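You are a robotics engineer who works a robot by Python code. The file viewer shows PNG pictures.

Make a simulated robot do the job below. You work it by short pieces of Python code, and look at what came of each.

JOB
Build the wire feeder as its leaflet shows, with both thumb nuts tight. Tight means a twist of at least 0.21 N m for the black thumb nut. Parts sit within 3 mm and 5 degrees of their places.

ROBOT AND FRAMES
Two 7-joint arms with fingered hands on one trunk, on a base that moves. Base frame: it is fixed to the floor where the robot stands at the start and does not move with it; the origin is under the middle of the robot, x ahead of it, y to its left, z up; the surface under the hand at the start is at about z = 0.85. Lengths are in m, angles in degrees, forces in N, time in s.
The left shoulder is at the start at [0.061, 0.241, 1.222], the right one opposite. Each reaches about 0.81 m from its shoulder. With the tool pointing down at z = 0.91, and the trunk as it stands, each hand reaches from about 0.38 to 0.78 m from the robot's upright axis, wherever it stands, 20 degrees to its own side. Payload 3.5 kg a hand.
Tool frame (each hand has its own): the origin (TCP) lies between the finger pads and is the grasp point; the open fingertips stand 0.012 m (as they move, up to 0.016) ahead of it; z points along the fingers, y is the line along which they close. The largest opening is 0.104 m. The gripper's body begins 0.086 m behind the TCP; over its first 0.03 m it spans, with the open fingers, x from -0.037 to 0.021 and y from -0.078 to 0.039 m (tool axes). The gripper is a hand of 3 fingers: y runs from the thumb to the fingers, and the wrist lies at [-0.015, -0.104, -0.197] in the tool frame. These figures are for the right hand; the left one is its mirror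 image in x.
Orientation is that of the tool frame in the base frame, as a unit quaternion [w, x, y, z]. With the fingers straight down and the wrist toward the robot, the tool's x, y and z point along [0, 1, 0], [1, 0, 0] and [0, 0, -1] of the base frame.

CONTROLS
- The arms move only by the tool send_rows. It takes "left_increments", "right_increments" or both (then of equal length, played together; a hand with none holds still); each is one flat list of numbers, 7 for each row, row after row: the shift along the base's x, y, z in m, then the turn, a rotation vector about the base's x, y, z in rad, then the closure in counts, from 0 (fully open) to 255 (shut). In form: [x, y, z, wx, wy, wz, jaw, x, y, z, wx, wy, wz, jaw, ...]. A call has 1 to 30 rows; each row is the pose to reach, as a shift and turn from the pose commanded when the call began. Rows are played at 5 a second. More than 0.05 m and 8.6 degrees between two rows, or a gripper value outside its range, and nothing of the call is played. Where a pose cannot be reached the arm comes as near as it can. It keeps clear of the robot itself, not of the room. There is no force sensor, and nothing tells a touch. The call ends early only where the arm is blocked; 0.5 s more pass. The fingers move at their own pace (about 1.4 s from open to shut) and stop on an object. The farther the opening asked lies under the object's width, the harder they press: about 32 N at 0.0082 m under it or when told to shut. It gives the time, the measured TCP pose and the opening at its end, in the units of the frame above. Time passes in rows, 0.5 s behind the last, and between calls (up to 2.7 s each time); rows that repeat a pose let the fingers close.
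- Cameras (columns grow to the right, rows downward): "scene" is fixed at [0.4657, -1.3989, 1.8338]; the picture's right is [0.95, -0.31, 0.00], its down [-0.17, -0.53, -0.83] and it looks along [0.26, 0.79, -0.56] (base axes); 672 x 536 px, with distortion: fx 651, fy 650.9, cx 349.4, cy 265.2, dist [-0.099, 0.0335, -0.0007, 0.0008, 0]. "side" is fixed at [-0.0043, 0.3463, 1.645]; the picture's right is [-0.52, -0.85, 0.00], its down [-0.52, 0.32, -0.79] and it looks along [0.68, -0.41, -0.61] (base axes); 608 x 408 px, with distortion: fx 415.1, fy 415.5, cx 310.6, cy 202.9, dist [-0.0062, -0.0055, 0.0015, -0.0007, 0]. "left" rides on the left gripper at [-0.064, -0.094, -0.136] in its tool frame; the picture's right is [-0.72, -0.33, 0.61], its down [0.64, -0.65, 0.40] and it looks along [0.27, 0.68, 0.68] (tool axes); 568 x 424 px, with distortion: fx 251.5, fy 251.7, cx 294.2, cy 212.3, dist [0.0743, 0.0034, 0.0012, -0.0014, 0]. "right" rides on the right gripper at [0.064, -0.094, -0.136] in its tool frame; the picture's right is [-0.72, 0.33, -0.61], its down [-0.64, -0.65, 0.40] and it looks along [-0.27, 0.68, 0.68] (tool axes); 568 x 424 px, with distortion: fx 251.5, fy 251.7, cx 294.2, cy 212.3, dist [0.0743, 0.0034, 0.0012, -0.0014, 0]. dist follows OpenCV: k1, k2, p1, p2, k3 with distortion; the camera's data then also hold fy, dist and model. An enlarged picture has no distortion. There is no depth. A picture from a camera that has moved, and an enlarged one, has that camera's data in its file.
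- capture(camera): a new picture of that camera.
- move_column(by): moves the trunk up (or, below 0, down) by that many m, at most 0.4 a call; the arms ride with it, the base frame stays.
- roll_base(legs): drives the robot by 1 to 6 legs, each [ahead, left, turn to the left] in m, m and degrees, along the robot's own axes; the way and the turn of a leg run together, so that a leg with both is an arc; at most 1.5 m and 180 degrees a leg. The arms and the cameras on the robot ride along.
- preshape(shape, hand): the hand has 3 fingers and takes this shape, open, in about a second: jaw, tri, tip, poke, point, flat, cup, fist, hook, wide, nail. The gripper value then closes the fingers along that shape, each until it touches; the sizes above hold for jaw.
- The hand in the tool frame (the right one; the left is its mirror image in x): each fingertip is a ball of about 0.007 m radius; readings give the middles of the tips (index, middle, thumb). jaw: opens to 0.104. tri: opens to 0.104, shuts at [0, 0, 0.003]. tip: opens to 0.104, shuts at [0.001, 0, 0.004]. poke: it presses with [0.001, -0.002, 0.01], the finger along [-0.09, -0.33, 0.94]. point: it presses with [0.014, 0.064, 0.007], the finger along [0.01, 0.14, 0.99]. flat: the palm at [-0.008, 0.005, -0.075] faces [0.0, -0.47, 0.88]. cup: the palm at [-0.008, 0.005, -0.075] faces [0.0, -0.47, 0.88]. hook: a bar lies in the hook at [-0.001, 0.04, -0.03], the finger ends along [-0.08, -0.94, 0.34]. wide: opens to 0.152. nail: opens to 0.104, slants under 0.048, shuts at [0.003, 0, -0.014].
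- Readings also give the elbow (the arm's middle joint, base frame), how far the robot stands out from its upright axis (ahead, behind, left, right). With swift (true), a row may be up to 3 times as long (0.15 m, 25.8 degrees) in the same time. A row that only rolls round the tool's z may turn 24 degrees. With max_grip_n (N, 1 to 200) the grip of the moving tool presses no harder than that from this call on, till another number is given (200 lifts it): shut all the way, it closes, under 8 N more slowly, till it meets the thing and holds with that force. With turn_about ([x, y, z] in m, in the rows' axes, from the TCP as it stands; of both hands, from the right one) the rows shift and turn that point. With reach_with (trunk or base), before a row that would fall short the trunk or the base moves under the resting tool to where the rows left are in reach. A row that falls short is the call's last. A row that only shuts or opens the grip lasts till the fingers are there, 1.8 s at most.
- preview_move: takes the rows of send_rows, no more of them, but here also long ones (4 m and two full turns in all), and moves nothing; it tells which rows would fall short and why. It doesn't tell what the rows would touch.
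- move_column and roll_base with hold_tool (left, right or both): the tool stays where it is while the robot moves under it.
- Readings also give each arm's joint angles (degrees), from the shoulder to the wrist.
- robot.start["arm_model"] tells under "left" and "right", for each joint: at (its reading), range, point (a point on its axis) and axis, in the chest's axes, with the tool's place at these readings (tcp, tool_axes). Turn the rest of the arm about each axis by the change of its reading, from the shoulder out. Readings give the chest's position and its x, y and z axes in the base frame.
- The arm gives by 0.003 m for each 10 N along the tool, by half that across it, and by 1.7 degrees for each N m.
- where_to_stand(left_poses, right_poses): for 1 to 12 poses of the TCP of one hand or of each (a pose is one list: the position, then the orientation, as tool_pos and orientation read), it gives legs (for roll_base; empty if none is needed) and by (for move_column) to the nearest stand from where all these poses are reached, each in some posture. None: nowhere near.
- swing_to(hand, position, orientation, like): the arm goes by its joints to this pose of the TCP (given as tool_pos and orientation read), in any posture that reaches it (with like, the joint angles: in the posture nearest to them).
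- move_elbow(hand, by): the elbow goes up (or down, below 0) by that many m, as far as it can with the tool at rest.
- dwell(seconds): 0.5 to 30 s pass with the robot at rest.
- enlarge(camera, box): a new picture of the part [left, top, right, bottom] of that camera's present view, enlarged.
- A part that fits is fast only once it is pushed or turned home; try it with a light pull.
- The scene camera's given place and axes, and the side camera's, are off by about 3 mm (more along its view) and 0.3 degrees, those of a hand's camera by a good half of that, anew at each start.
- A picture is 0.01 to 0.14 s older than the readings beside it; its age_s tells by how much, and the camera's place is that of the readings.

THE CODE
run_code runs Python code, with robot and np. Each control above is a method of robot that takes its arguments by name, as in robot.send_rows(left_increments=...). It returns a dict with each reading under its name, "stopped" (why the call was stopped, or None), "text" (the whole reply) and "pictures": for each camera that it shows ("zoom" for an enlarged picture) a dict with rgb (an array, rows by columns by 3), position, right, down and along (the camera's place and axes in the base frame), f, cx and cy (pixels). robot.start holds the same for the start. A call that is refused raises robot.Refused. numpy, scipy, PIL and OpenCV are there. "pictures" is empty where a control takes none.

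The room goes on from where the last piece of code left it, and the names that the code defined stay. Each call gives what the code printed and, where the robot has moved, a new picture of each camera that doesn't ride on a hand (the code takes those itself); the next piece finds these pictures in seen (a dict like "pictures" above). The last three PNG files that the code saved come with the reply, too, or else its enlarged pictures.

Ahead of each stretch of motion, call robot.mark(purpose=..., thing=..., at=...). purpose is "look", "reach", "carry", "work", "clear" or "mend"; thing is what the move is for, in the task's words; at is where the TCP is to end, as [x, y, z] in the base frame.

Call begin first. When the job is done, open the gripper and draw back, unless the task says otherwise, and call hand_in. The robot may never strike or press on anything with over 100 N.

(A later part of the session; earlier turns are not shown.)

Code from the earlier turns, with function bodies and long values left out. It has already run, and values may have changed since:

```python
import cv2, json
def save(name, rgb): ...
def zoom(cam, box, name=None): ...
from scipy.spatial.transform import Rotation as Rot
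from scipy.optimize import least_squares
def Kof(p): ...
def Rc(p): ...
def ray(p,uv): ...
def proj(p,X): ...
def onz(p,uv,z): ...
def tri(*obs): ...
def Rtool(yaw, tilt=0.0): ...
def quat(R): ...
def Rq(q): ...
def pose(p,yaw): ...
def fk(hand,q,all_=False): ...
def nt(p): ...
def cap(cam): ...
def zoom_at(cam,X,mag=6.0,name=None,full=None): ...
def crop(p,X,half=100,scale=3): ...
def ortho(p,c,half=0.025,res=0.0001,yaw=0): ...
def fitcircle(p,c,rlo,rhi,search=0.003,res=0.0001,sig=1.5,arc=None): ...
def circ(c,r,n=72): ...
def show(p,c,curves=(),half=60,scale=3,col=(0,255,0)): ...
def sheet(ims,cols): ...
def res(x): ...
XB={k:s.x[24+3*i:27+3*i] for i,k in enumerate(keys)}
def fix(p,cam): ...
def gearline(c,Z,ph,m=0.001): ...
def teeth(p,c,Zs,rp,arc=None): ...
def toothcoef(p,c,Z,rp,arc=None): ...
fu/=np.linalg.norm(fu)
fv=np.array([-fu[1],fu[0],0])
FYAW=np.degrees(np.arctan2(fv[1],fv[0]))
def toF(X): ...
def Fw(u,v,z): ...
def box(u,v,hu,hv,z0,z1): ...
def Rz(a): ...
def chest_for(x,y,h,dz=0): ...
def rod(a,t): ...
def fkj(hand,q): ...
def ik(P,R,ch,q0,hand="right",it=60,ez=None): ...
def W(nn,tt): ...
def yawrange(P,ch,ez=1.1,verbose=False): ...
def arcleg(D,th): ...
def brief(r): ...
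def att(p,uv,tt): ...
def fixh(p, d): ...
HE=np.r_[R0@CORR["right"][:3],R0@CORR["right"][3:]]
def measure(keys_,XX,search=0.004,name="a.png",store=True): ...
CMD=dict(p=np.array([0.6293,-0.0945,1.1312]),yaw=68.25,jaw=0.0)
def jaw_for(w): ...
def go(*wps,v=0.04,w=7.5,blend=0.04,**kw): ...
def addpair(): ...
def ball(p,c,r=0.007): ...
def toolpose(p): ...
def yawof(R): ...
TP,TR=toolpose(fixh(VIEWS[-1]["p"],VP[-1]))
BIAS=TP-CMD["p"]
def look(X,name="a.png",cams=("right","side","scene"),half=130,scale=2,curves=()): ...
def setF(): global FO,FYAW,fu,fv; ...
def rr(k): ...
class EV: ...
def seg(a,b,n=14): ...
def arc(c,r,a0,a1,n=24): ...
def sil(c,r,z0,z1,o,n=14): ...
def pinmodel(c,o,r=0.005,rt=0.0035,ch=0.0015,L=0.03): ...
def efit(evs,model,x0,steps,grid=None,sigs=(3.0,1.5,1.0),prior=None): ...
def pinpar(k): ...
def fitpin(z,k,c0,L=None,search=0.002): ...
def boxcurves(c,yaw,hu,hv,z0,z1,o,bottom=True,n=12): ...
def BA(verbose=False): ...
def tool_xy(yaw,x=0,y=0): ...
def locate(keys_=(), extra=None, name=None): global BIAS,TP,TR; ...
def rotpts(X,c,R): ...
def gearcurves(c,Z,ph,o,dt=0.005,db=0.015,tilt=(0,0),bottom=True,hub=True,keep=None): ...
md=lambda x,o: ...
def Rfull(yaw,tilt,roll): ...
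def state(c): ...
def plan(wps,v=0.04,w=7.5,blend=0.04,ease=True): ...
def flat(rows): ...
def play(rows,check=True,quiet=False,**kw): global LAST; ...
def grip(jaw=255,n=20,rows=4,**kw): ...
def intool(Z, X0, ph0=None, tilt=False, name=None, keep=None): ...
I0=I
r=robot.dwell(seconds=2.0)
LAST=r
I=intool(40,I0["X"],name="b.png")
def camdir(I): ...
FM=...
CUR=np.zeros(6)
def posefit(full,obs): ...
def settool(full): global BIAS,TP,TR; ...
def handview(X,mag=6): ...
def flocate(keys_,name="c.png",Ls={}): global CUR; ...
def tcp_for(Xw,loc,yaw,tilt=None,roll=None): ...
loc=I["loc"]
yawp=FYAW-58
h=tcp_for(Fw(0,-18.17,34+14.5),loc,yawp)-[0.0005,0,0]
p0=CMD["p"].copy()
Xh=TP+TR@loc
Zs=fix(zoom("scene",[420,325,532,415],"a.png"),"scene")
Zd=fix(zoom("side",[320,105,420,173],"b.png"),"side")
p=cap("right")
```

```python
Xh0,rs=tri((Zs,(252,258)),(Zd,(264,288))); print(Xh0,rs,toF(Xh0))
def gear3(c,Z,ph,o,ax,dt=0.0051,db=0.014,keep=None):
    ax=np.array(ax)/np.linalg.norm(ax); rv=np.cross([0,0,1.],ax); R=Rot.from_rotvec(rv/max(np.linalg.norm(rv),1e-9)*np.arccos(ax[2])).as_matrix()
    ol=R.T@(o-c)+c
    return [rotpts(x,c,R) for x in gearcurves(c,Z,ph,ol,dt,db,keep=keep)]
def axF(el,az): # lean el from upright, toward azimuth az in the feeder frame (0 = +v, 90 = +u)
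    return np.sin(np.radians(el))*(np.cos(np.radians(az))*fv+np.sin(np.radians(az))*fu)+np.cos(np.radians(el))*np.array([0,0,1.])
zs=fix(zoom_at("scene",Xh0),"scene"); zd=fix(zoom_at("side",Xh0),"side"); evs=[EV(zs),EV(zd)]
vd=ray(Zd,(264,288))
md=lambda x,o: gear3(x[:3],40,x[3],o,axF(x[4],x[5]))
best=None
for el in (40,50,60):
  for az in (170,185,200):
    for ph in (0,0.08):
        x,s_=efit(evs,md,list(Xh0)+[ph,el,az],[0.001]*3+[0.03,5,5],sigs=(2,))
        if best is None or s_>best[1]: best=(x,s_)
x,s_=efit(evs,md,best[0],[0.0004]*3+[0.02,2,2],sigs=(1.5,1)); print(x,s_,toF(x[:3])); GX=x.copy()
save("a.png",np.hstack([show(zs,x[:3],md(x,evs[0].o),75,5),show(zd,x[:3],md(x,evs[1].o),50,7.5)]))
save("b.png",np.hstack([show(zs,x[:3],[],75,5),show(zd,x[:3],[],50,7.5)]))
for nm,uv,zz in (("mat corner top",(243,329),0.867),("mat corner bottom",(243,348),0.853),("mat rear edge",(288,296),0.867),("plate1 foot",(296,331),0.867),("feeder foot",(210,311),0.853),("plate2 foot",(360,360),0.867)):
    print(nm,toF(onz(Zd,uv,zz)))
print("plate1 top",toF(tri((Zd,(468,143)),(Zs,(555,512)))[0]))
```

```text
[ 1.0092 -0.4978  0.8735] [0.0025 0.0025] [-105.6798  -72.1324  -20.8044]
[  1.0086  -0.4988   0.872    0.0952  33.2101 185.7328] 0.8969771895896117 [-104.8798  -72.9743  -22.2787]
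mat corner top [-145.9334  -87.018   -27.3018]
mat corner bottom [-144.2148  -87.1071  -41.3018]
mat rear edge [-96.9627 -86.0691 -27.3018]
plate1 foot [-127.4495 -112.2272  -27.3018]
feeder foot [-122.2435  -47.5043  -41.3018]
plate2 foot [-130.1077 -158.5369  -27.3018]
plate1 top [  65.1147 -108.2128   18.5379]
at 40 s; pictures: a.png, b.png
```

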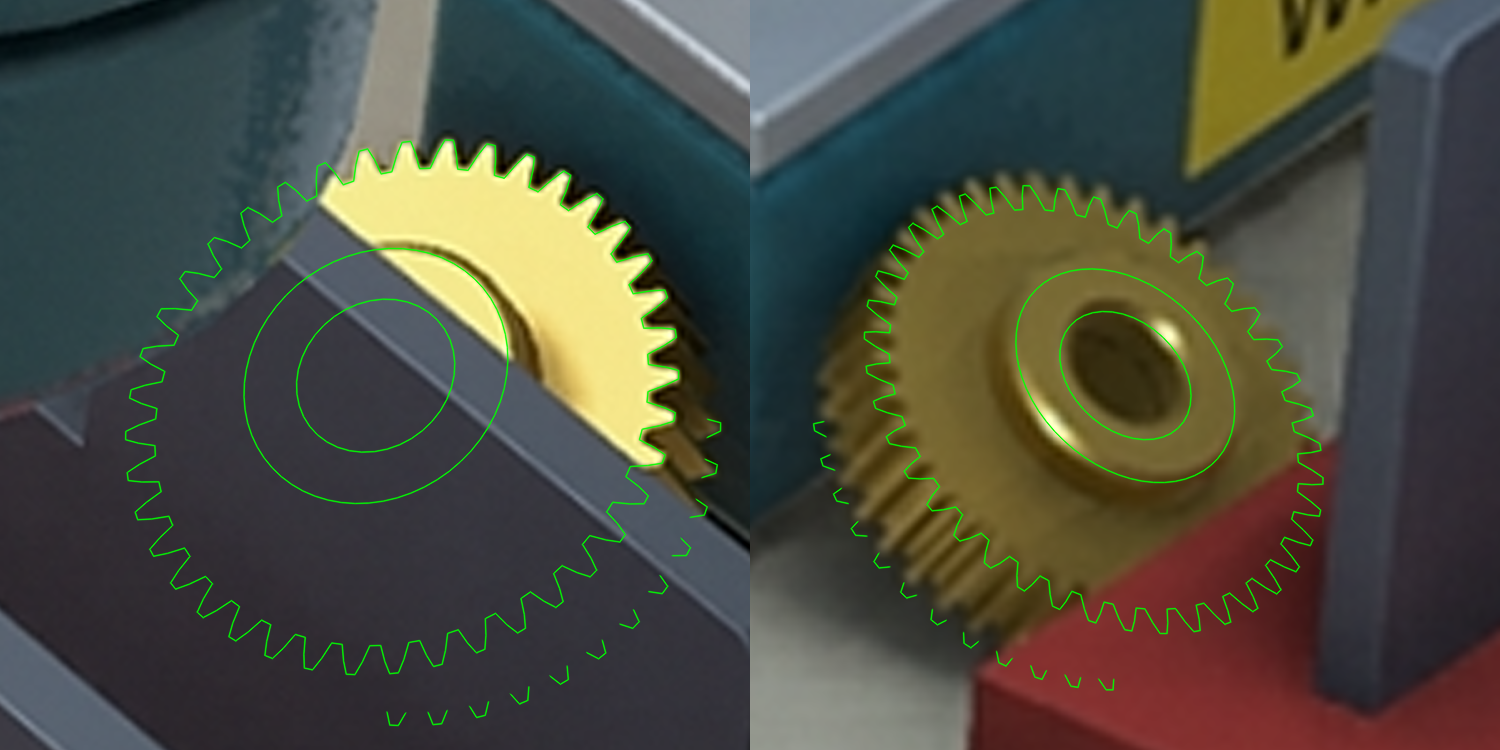

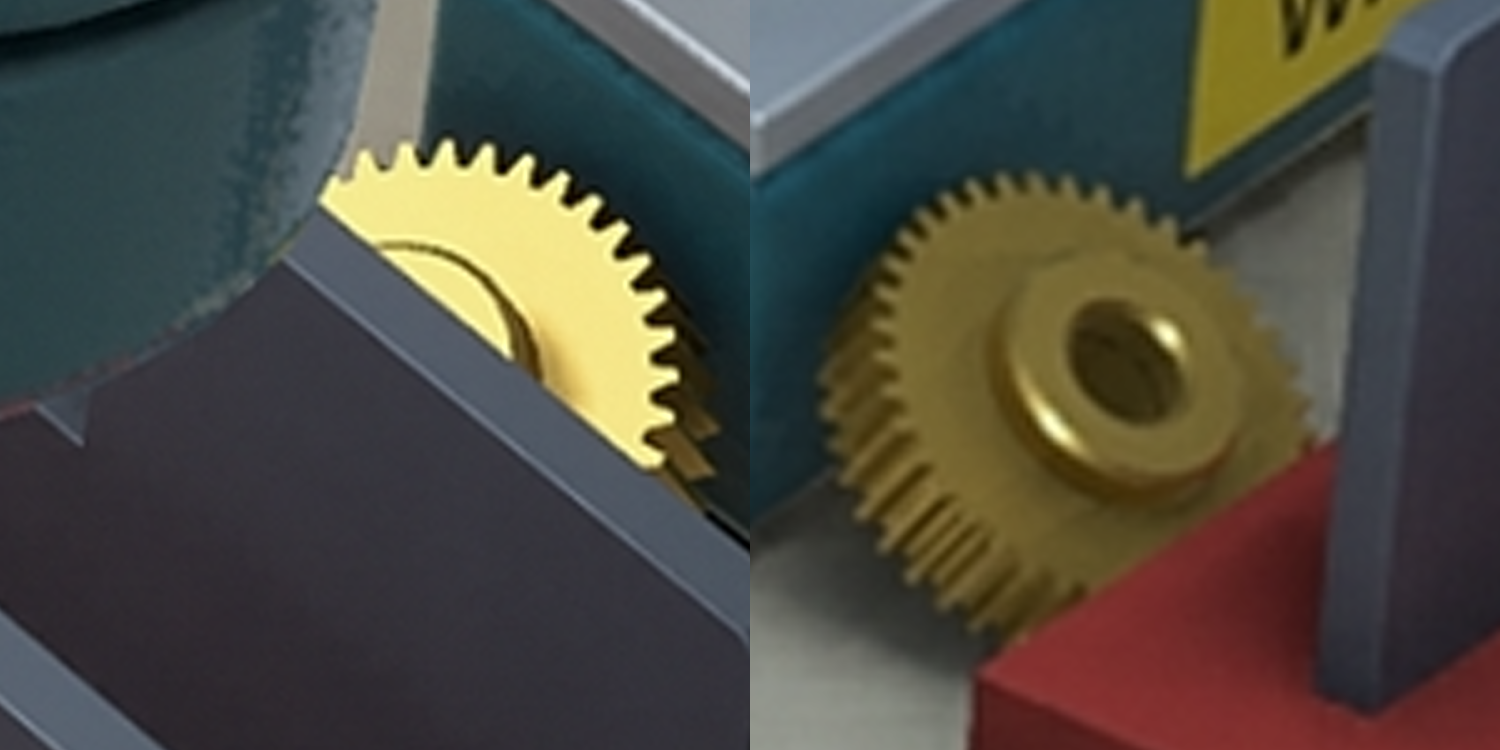

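```python
ax0=axF(37,183); Cmid=Fw(-105,-72.8,-21.3)-0.0096*ax0
yg=FYAW+90; rollg=-21.0
Rg=Rfull(yg,0,rollg); print("tool z in F",Rg[:,2]@fu,Rg[:,2]@fv,Rg[2,2],"x",Rg[:,0]@fv)
gp=Cmid-Rg@np.array([-0.0026,-0.001,0.004])
robot.mark(purpose="mend",thing="brass gear",at=[float(x) for x in gp])
p0=CMD["p"].copy(); a1=gp-Rg[:,2]*0.125; a2=gp-Rg[:,2]*0.06
rows=plan([dict(p=[p0[0],p0[1],0.995],jaw=200,v=0.025),dict(p=a1,yaw=yg-5,tilt=0,roll=rollg,jaw=jaw_for(0.05)),dict(p=a2,yaw=yg,v=0.02)],w=8.2,blend=0.03)
print(len(rows))
play(rows)
p=addpair(); save("b.png",cv2.resize(np.asarray(p["rgb"]),None,fx=1.6,fy=1.6,interpolation=cv2.INTER_CUBIC))
CUR=np.zeros(6)
o=look(Cmid+[0,0,0.015],cams=("right","side"),scale=2.6)
```

```text
tool z in F 3.61730883081101e-17 0.3583679495453003 -0.9335804264972019 x -0.933580426497202
23
t 45.0 rows 23 cmd [ 0.9899 -0.5042  0.9242] 108.6 read-cmd [ 0.3 -2.   0.7] 0.07 w 0.0482 elbow [0.7545, -0.8003, 1.1534] q [121.2, 121.4, -118.7, 94.4, 108.0, -52.9, -82.8] 
    tips [[0.0064, 0.033, 0.0036], [-0.0112, 0.0323, 0.0044], [0.0001, -0.0319, 0.0027]]
at 45 s; pictures: scene, side, b.png, a.png
```

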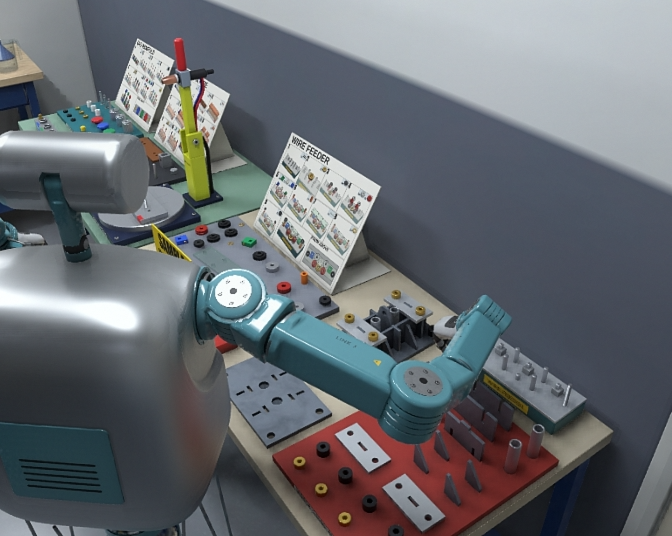

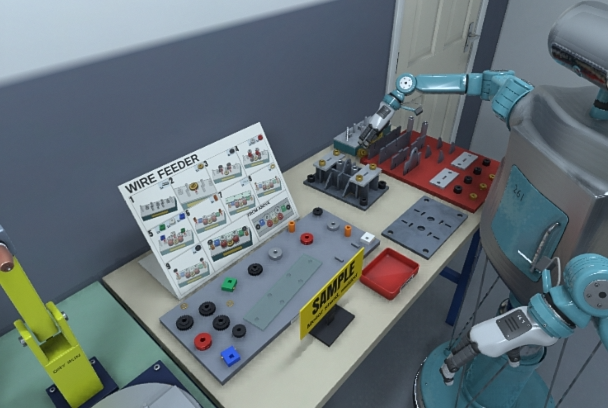

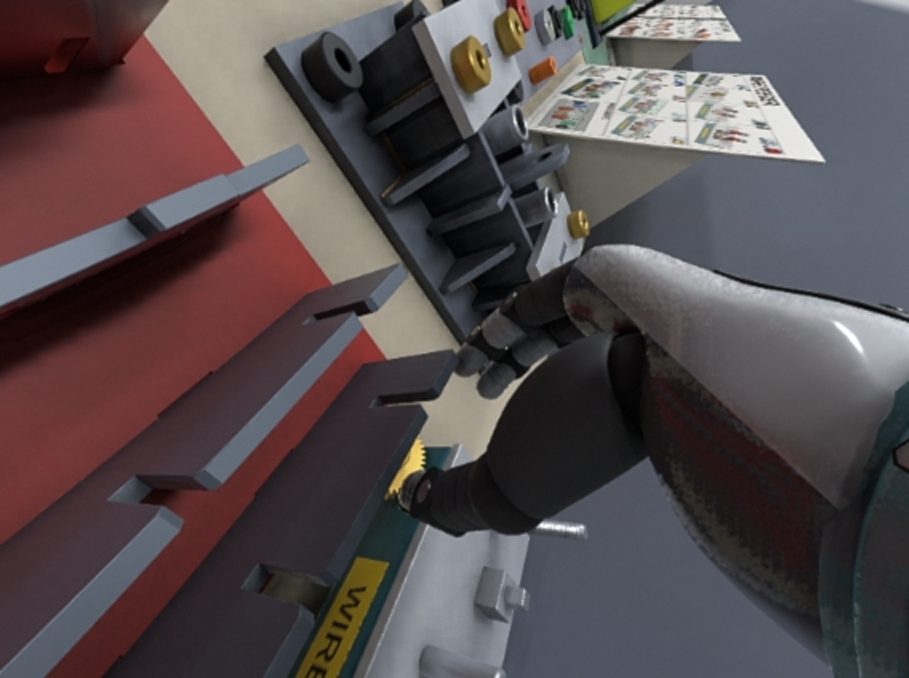

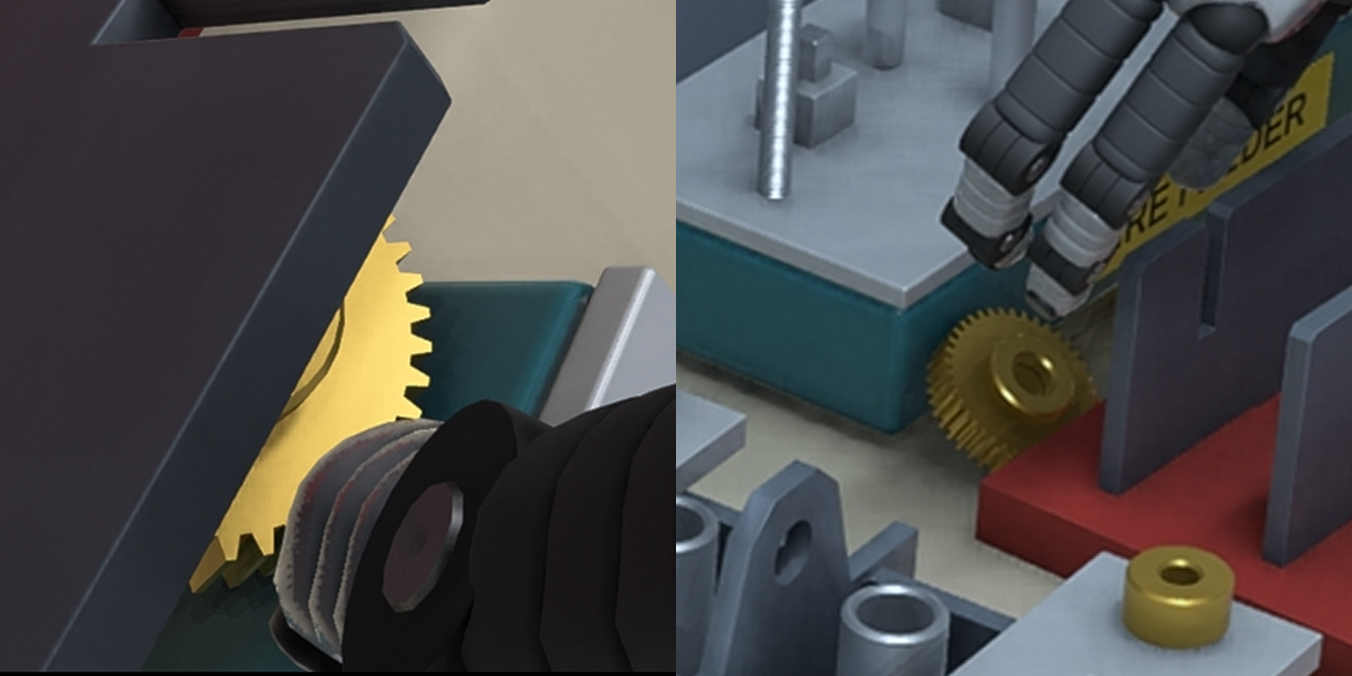

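```python
for k in ("studL_top","shBL_top","shBR_top"):
    raw=zoom_at("side",XB[k]); z=fix(raw,"side"); c,s_,cv=fitpin(z,k,XB[k],search=0.0012); print("side",k,(c-XB[k])*1000,s_)
flocate(["studL_top","shFL_top"],name=None)
zd=fix(zoom_at("side",Xh0),"side"); zh=handview(Cmid)
evs=[EV(zs),EV(zd),EV(zh)]
def md(x,o):
    if np.allclose(o,evs[1].o): return gear3(x[:3]+x[6]*zd["right"]+x[7]*zd["down"],40,x[3],o,axF(x[4],x[5]))
    return gear3(x[:3],40,x[3],o,axF(x[4],x[5]))
best=None
for el in (33,38,43):
  for az in (178,186):
    for ph in (0.0,0.05,0.1):
        x,s_=efit(evs,md,list(Fw(-105,-72.8,-21.8))+[ph,el,az,0,-0.0005],[0.0007]*3+[0.03,3,3,0.0005,0.0005],sigs=(2.5,))
        if best is None or s_>best[1]: best=(x,s_)
x,s_=efit(evs,md,best[0],[0.0004]*3+[0.02,2,2,0.0003,0.0003],sigs=(1.5,1)); print(x,s_,toF(x[:3])); GX=x.copy()
ax0=axF(x[4],x[5]); Cmid=x[:3]-0.0096*ax0; print("Cmid",toF(Cmid))
pl=[np.array([Fw(-128,v_,18.5),Fw(0,v_,18.5)]) for v_ in(-106,-112)]
save("a.png",sheet([show(zs,x[:3],md(x,evs[0].o)+pl,75,3.4),show(zd,x[:3],md(x,evs[1].o)+pl,68,3.75),show(zh,Cmid,md(x,evs[2].o)+pl,204,1.25)],3))
```

```text
side studL_top [1.4372 0.022  0.    ] 0.5465374193482943
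side shBL_top [ 1.0651 -0.3644  0.    ] 0.6554423511626369
side shBR_top [ 0.8246 -0.3342  0.    ] 0.6881821322516087
shFL_top out of view
[('studL_top', array([1.1, 1.2]), np.float64(0.7))] res [0.02]
tool [ 0.9894 -0.5065  0.925 ] bias [-0.56 -2.29  0.82] turn off [ 0.09 -0.03  0.07]
[  1.0091  -0.4986   0.8734   0.1377  29.2631 198.7194   0.0005   0.0007] 0.8904368495528223 [-104.9769  -72.4591  -20.8764]
Cmid [-103.4708  -68.0147  -29.2513]
at 45 s; pictures: a.png
```

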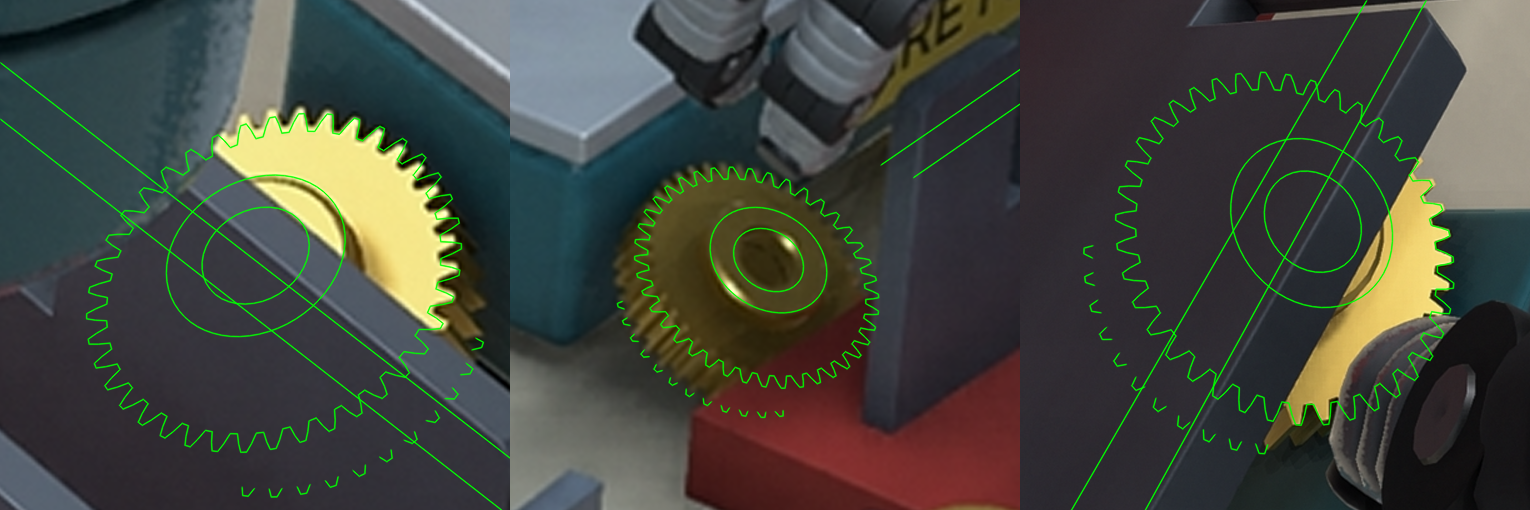

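```python
def uncrop(p,X,half,scale,uv): u,v=proj(p,X); return (u-half+uv[0]/scale,v-half+uv[1]/scale)
def edge_vz(obs):
    A=[];b=[]
    for p,uv in obs:
        o=toF(p["position"]); d=ray(p,uv); d=np.array([d@fu,d@fv,d[2]]); nn=np.array([d[2],-d[1]]); nn/=np.linalg.norm(nn); A.append(nn); b.append(nn@o[1:])
    return np.linalg.lstsq(np.array(A),np.array(b),rcond=None)[0]
print("rear top edge v,z",edge_vz([(zs,uncrop(zs,x[:3],75,3.4,(440,327))),(zh,uncrop(zh,Cmid,204,1.25,(1400-1020,195)))]))
print("front top edge v,z",edge_vz([(zs,uncrop(zs,x[:3],75,3.4,(400,338))),(zh,uncrop(zh,Cmid,204,1.25,(1330-1020,190)))]))
print("corner",toF(tri((zh,uncrop(zh,Cmid,204,1.25,(446,70))),(zd,uncrop(zd,x[:3],68,3.75,(893-510,128))))[0]))
def vis(o):
    # only teeth that this camera can see
    return None
res_=[]
for el in (30,34,38,42):
  for az in (172,180,188):
    for ph in np.arange(0,0.157,0.04):
        mm=lambda y,o: md(np.r_[y[:4],el,az,0.0006,-0.0004],o)
        y,s_=efit(evs,mm,list(Fw(-105,-72.8,-21.5))+[ph],[0.0006]*3+[0.02],sigs=(2,))
        res_.append((s_,el,az,y))
res_.sort(key=lambda a:-a[0])
for a in res_[:4]: print(a[:3],toF(a[3][:3]),a[3][3])
a=res_[0]; x,s_=efit(evs,md,np.r_[a[3],a[1],a[2],0.0006,-0.0004],[0.0003]*3+[0.01,1.5,1.5,0.0003,0.0003],sigs=(1.5,1)); print(x,s_,toF(x[:3]))
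ax0=axF(x[4],x[5]); Cmid=x[:3]-0.0096*ax0; print("Cmid",toF(Cmid))
save("a.png",sheet([show(zs,x[:3],md(x,evs[0].o),75,3.4),show(zd,x[:3],md(x,evs[1].o),68,3.75),show(zh,Cmid,md(x,evs[2].o),204,1.25)],3))
```

```text
rear top edge v,z [-104.2615   25.7929]
front top edge v,z [-312.133   267.6513]
corner [-107.3012  -94.2901   12.828 ]
(np.float64(0.9785975942816207), 30, 188) [-105.502   -72.1616  -22.8806] -0.049419780287308514
(np.float64(0.9766641784416397), 34, 188) [-105.1157  -72.4478  -23.3401] 0.10400252318287603
(np.float64(0.9766164391842611), 34, 188) [-105.1384  -72.3572  -23.4281] 0.10594922457733241
(np.float64(0.9760809460521653), 34, 188) [-105.1036  -72.3777  -23.3822] 0.10689222169610879
[  1.0092  -0.4981   0.8713  -0.0481  31.4204 187.9442   0.0006  -0.0004] 1.0315144961537204 [-105.3831  -72.2039  -22.9868]
Cmid [-104.6914  -67.2473  -31.1791]
at 45 s; pictures: a.png
```

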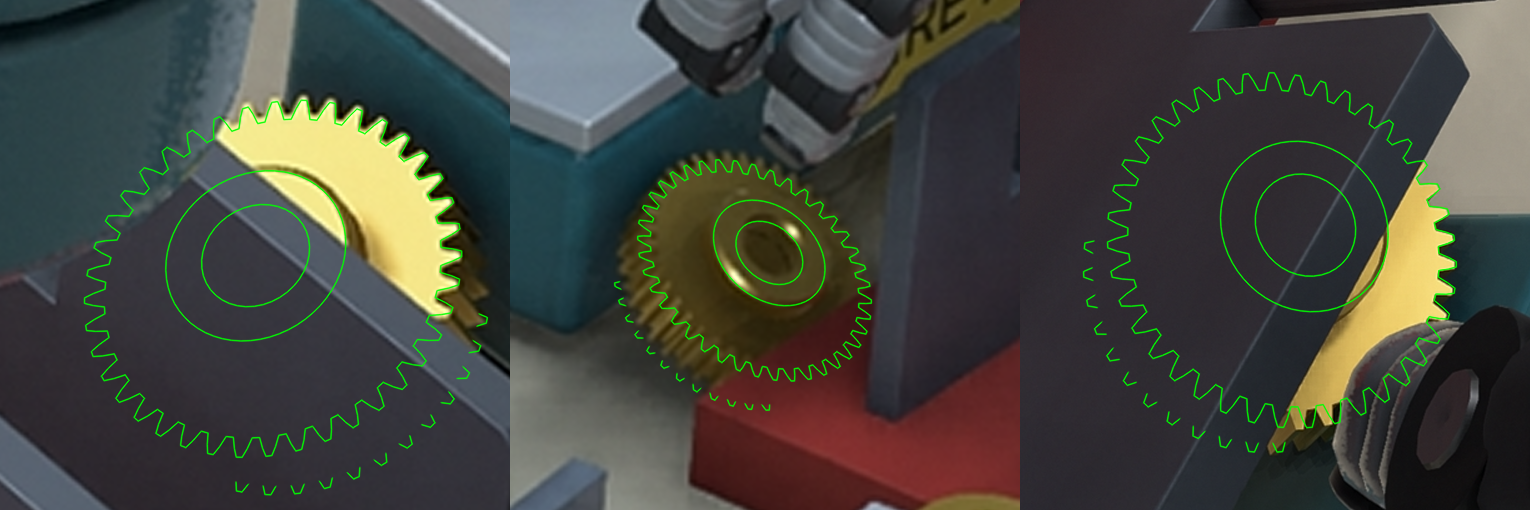

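```python
Cmid=Fw(-104.7,-67.3,-30.3); rollg=-12.0; yg=FYAW+88
Rg=Rfull(yg,0,rollg)
gp=Cmid-Rg@np.array([-0.0026,-0.001,0.0036])-BIAS
robot.mark(purpose="mend",thing="brass gear",at=[float(x) for x in gp])
go(dict(p=gp-Rg[:,2]*0.045,yaw=yg,roll=rollg,v=0.012),dict(p=gp-Rg[:,2]*0.012,v=0.01),blend=0.01,w=4)
flocate(["studL_top"],name=None)
tips=[TP+TR@np.array(a) for a in LAST["right_fingertips"]]; print([toF(a).round(1) for a in tips])
o=look(Cmid+[0,0,0.02],cams=("right","side"),scale=2.6)
save("b.png",cv2.resize(np.asarray(cap("right")["rgb"]),None,fx=1.6,fy=1.6,interpolation=cv2.INTER_CUBIC))
```

```text
t 46.7 rows 7 cmd [ 1.0088 -0.4956  0.8779] 106.6 read-cmd [ 1.6 -0.5  0.4] -0.04 w 0.0482 elbow [0.7943, -0.7568, 1.1579] q [127.9, 110.3, -134.9, 77.5, 120.0, -52.5, -87.8] 
    tips [[0.0064, 0.033, 0.0036], [-0.0112, 0.0323, 0.0044], [0.0001, -0.0319, 0.0027]]
[('studL_top', array([0.4, 1.3]), np.float64(0.29))] res [0.02]
tool [ 1.0095 -0.4968  0.8769] bias [ 0.68 -1.17 -1.03] turn off [-0.04 -0.1   0.08]
[array([-139.7,  -75.9,  -22.3]), array([-138.4,  -58.6,  -19.4]), array([-74.7, -72.1, -20.1])]
at 47 s; pictures: scene, side, a.png, b.png
```

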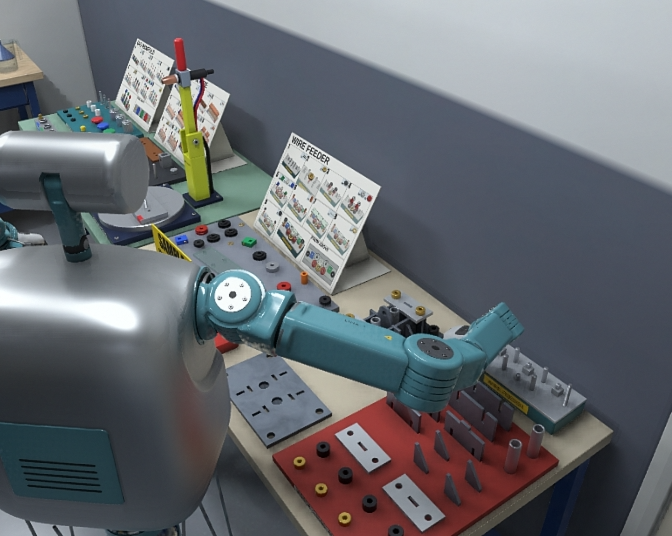

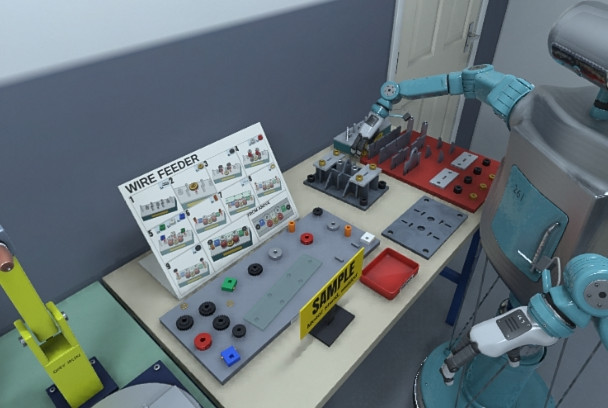

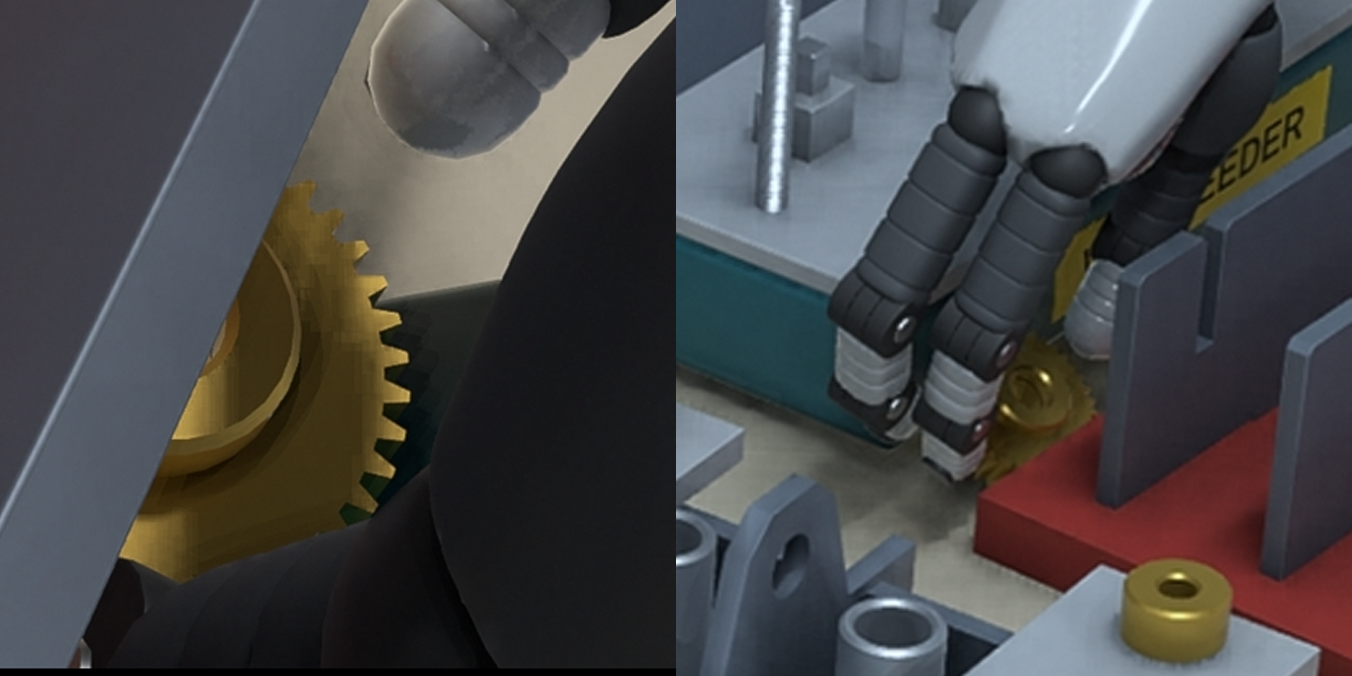

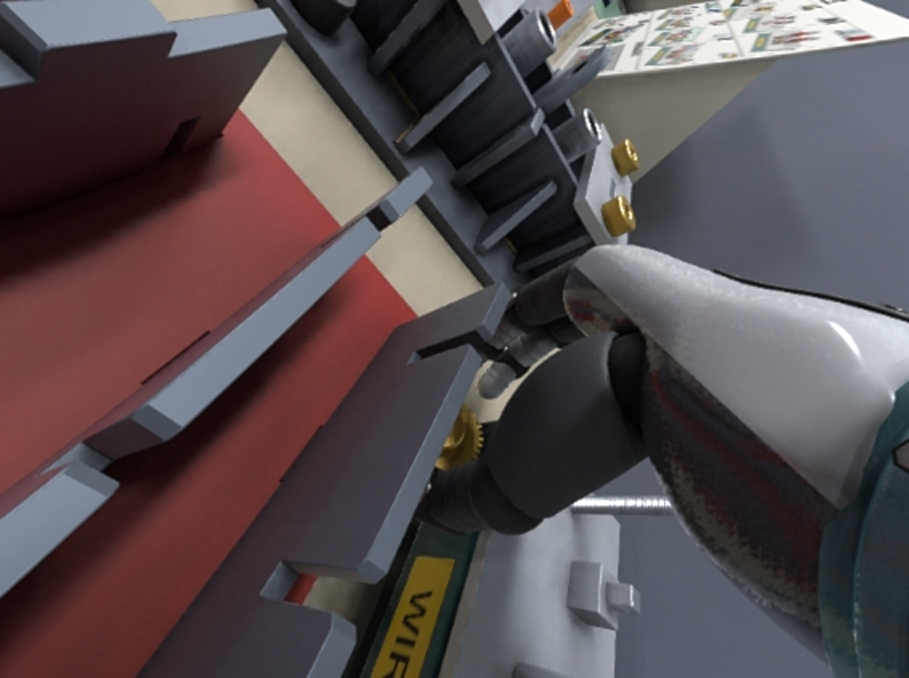

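```python
pp=CMD["p"]+Rg[:,2]*0.0108+fu*0.001
go(dict(p=pp,v=0.006))
grip(255,14,9)
r=robot.dwell(seconds=0.5); LAST=r; print(r["right_width"],r["right_fingertips"],r["right_tool_pos"])
CUR=np.zeros(6)
o=look(Cmid+[0,0,0.01],cams=("right","side"),scale=2.6)
```

```text
t 47.5 rows 2 cmd [ 1.0112 -0.4959  0.8673] 106.6 read-cmd [1.3 1.1 1.1] -0.04 w 0.0482 elbow [0.7966, -0.7493, 1.1584] q [130.0, 109.3, -138.8, 75.4, 122.1, -51.4, -90.1] 
    tips [[0.0064, 0.033, 0.0036], [-0.0112, 0.0323, 0.0044], [0.0001, -0.0319, 0.0027]]
t 50.3 rows 9 cmd [ 1.0112 -0.4959  0.8673] 106.6 read-cmd [1.3 0.9 1. ] -0.04 w 0.03 elbow [0.7966, -0.7493, 1.1584] q [130.0, 109.3, -138.8, 75.4, 122.1, -51.4, -90.1] 
    tips [[0.0076, 0.0201, 0.0044], [-0.0111, 0.0189, 0.0047], [-0.0002, -0.0287, 0.0032]]
0.03 [[0.0076, 0.0201, 0.0044], [-0.0111, 0.0189, 0.0047], [-0.0002, -0.0287, 0.0032]] [1.0125, -0.495, 0.8683]
at 51 s; pictures: scene, side, a.png
```

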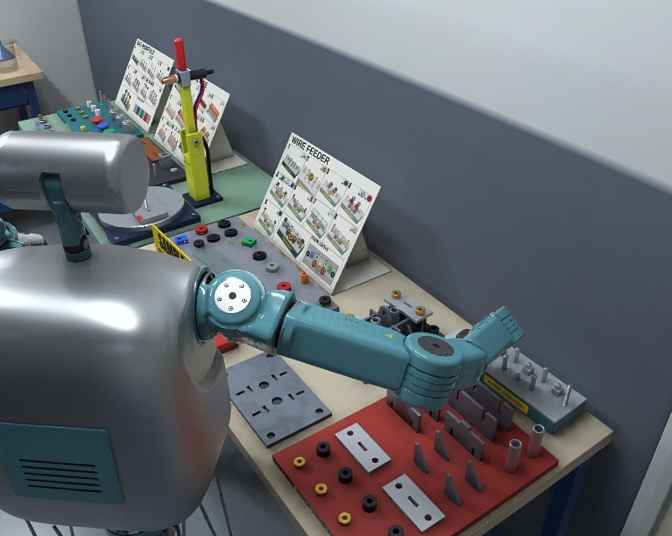

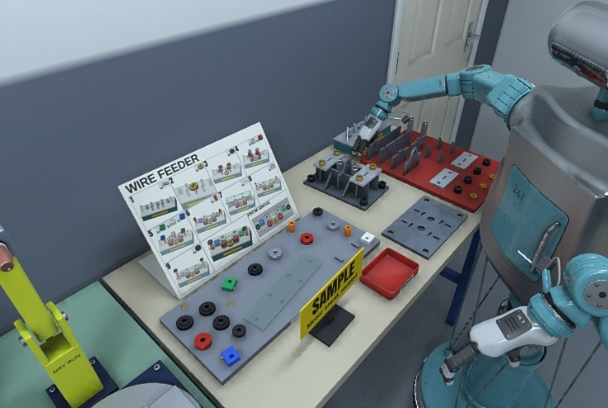

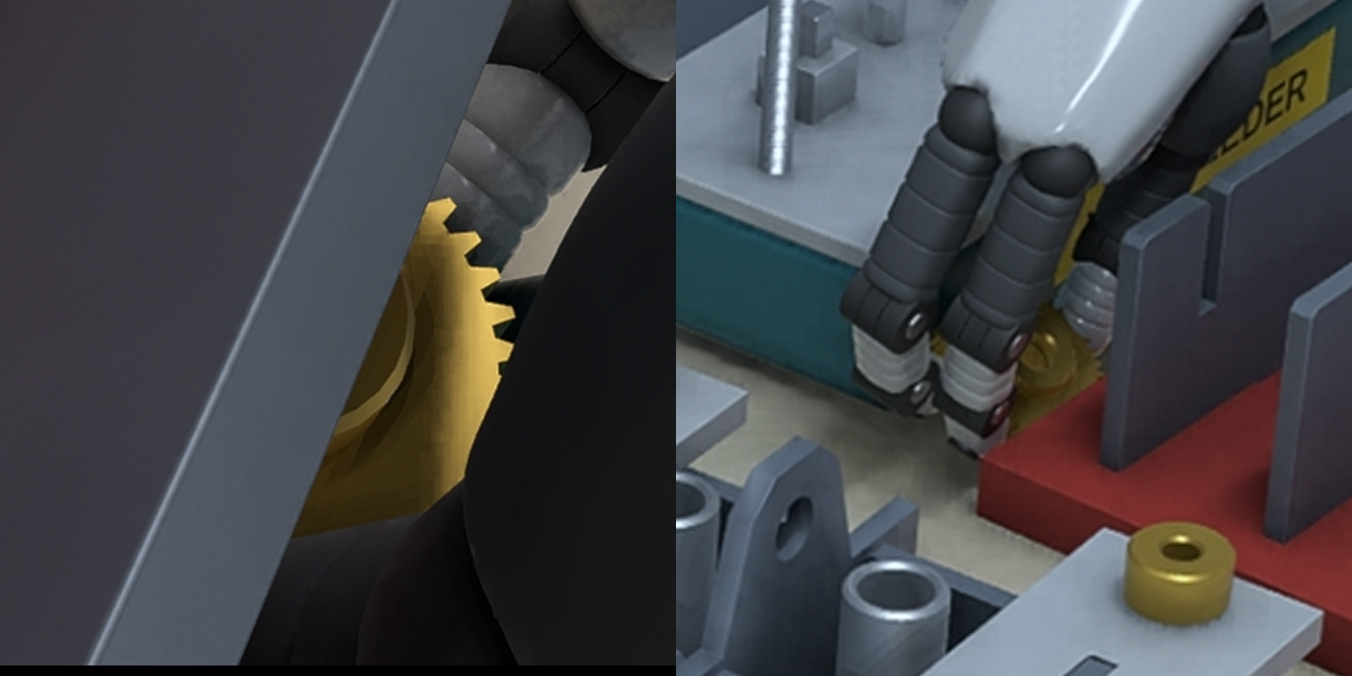

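```python
robot.mark(purpose="mend",thing="brass gear",at=[float(x) for x in Fw(-106,-34,15)])
p0=CMD["p"].copy()
go(dict(p=p0-Rg[:,2]*0.03,v=0.01),dict(p=p0-Rg[:,2]*0.03+[0,0,0.028]+fv*0.003,v=0.012),blend=0.012)
full=cap("right"); CUR=np.zeros(6); settool(full)
Xh=TP+TR@np.array([-0.0026+0.0034,-0.004,0.004-0.009])
o=look(Xh,cams=("right","side"),scale=2.6)
```

```text
t 52.6 rows 7 cmd [ 1.0081 -0.4967  0.9247] 106.6 read-cmd [1.6 0.1 0.7] -0.04 w 0.0285 elbow [0.7859, -0.7637, 1.171] q [122.5, 111.6, -122.1, 81.6, 115.7, -58.5, -81.4] 
    tips [[0.0059, 0.0193, 0.004], [-0.0108, 0.0185, 0.004], [0.0004, -0.0275, 0.0034]]
tool [ 1.0092 -0.496   0.9246] bias [ 1.05  0.73 -0.12] turn off [-0.04 -0.36  0.03]
at 53 s; pictures: scene, side, a.png
```

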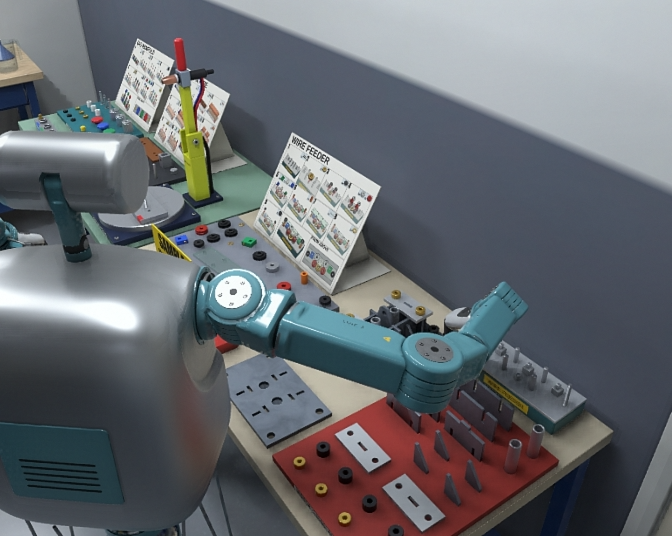

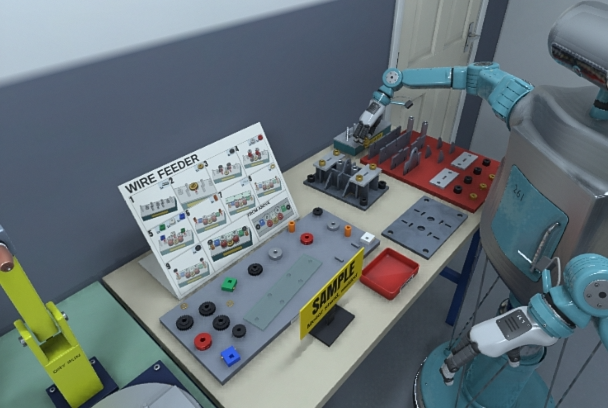

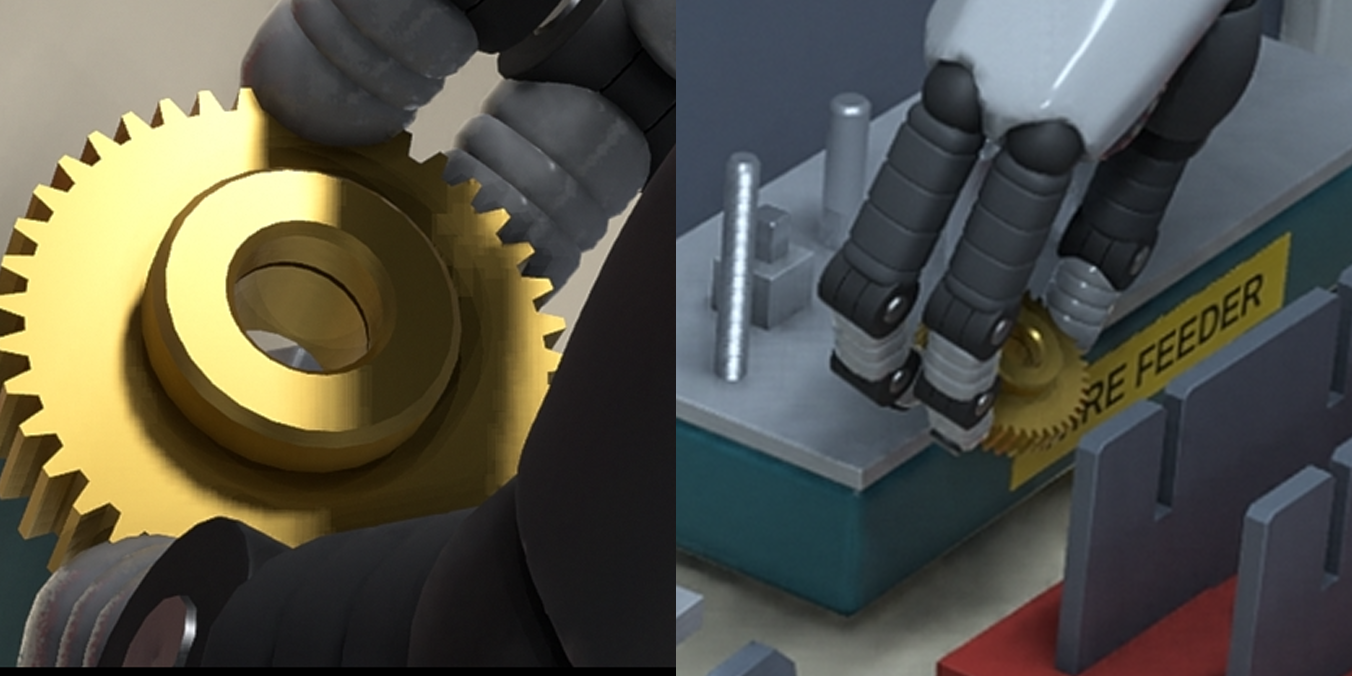

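```python
def inhand(Z,loc0,axl0,name="b.png",wide=False,ph0=None):
    # gear pose in the tool frame from the hand camera; loc0: hub top, axl0: axis (up), both in tool axes
    full=cap("right"); T_,R_=toolpose(full); X0=T_+R_@loc0
    z=fixh(zoom_at("right",X0-0.004*(R_@axl0),mag=5,full=fixh(full,HE)),HE)
    zt=dict(z); zt["position"]=R_.T@(z["position"]-T_)*[1,-1,-1]
    for k in("right","down","along"): zt[k]=R_.T@z[k]*[1,-1,-1]
    e=EV(zt); F_=np.array([1,-1,-1.]); c=np.array(loc0)*F_; a0=np.array(axl0)*F_
    v=(c-e.o)/np.linalg.norm(c-e.o); a=np.cross(v,[0,0,1.]); a/=np.linalg.norm(a); b=np.cross(v,a)
    def axis(y): w_=np.array([a0[0]+y[4],a0[1]+y[5],0]); w_[2]=np.sqrt(1-w_@w_); return w_
    md=lambda y,o: gear3(c+y[0]*a+y[1]*b+y[2]*v,Z,y[3],o,axis(y))
    hubm=lambda y,o: gear3(c+y[0]*a+y[1]*b,Z,0,o,axis([0,0,0,0,y[2],y[3]]))[:2]
    g=np.arange(-0.005,0.0051,0.0005) if wide else np.arange(-0.002,0.0021,0.0005)
    h,s_=efit([e],hubm,[0,0,0,0],[0.0003,0.0003,0.04,0.04],grid=[g,g,[0],[0]],sigs=(4,2))
    best=None
    for d in ((-0.003,0,0.003) if wide else (0,)):
        y0=[h[0],h[1],d,0,h[2],h[3]]
        y,s_=efit([e],md,y0,[0.0002,0.0002,0.001,0.01,0.02,0.02],grid=[[0],[0],[0],np.arange(0,2*np.pi/Z,0.015),[0],[0]],sigs=(4,2))
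        if best is None or s_>best[1]: best=(y,s_)
    y,s_=efit([e],md,best[0],[0.0001,0.0001,0.0005,0.004,0.008,0.008],sigs=(1.5,1))
    loc=(c+y[0]*a+y[1]*b+y[2]*v)*F_; axl=axis(y)*F_
    print("in tool mm",(loc*1000).round(2),"axis",axl.round(3),"phase",round(np.degrees(y[3])%(360/Z),2),"score",round(s_,2))
    tips=np.array(LAST["right_fingertips"]); print("   tips under rim top mm",(-(tips-loc)@axl*1000-5.1).round(1),"radial",(np.linalg.norm(np.cross(tips-loc,axl),axis=1)*1000).round(1))
    if name: save(name,show(zt,c-0.004*a0,md(y,e.o),190,1.8))
    return dict(loc=loc,ax=axl,ph=y[3],s=s_)
H1=inhand(40,np.array([0.0008,-0.004,-0.004]),np.array([0.36,0,-0.93]),wide=True)
```

```text
in tool mm [ 4.09 -2.82 -5.18] axis [ 0.396  0.035 -0.917] phase 4.23 score 0.92
   tips under rim top mm [1.8 8.5 5.1] radial [23.  24.  24.3]
at 53 s; pictures: b.png
```

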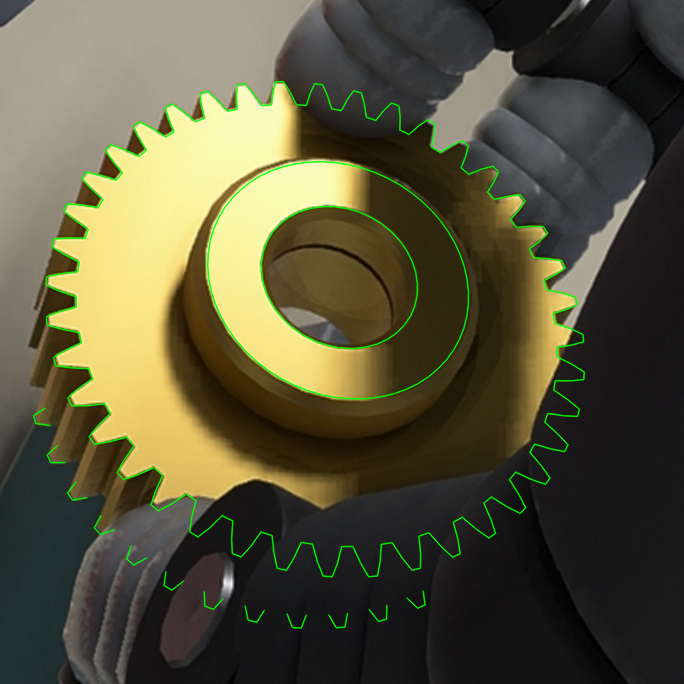

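```python
mid=H1["loc"]-0.0096*H1["ax"]; yg=FYAW+88
tg=tcp_for(Fw(-105,-33,11.5),mid,yg,0,3)-np.array([0.001,0.0003,0.0])
go(dict(p=tg+[0,0,0.016],roll=3,v=0.012),dict(p=tg,v=0.008),blend=0.01,w=4)
H2=inhand(40,H1["loc"],H1["ax"])
flocate(["studL_top"],name=None); print(toF(TP+TR@(H2["loc"]-0.0096*H2["ax"])))
o=look(TP,cams=("right","side"),scale=2.6)
```

```text
t 54.4 rows 7 cmd [ 1.045  -0.4831  0.9094] 106.6 read-cmd [ 1.5 -0.6 -0.4] 0.24 w 0.0285 elbow [0.8484, -0.6341, 1.2062] q [104.8, 81.1, -140.8, 40.1, 165.1, -71.7, -102.2] 
    tips [[0.0059, 0.0193, 0.004], [-0.0108, 0.0185, 0.004], [0.0004, -0.0275, 0.0034]]
in tool mm [ 3.92 -3.14 -5.63] axis [ 0.37   0.035 -0.928] phase 5.24 score 0.91
   tips under rim top mm [2.3 8.5 5.4] radial [23.3 24.3 24. ]
[('studL_top', array([ 1.7, -0.2]), np.float64(0.07))] res [0.04]
tool [ 1.0439 -0.4833  0.9091] bias [-1.08 -0.13 -0.36] turn off [-0.1  -0.03  0.23]
[-104.9426  -35.1723   11.4925]
at 54 s; pictures: scene, side, b.png, a.png
```

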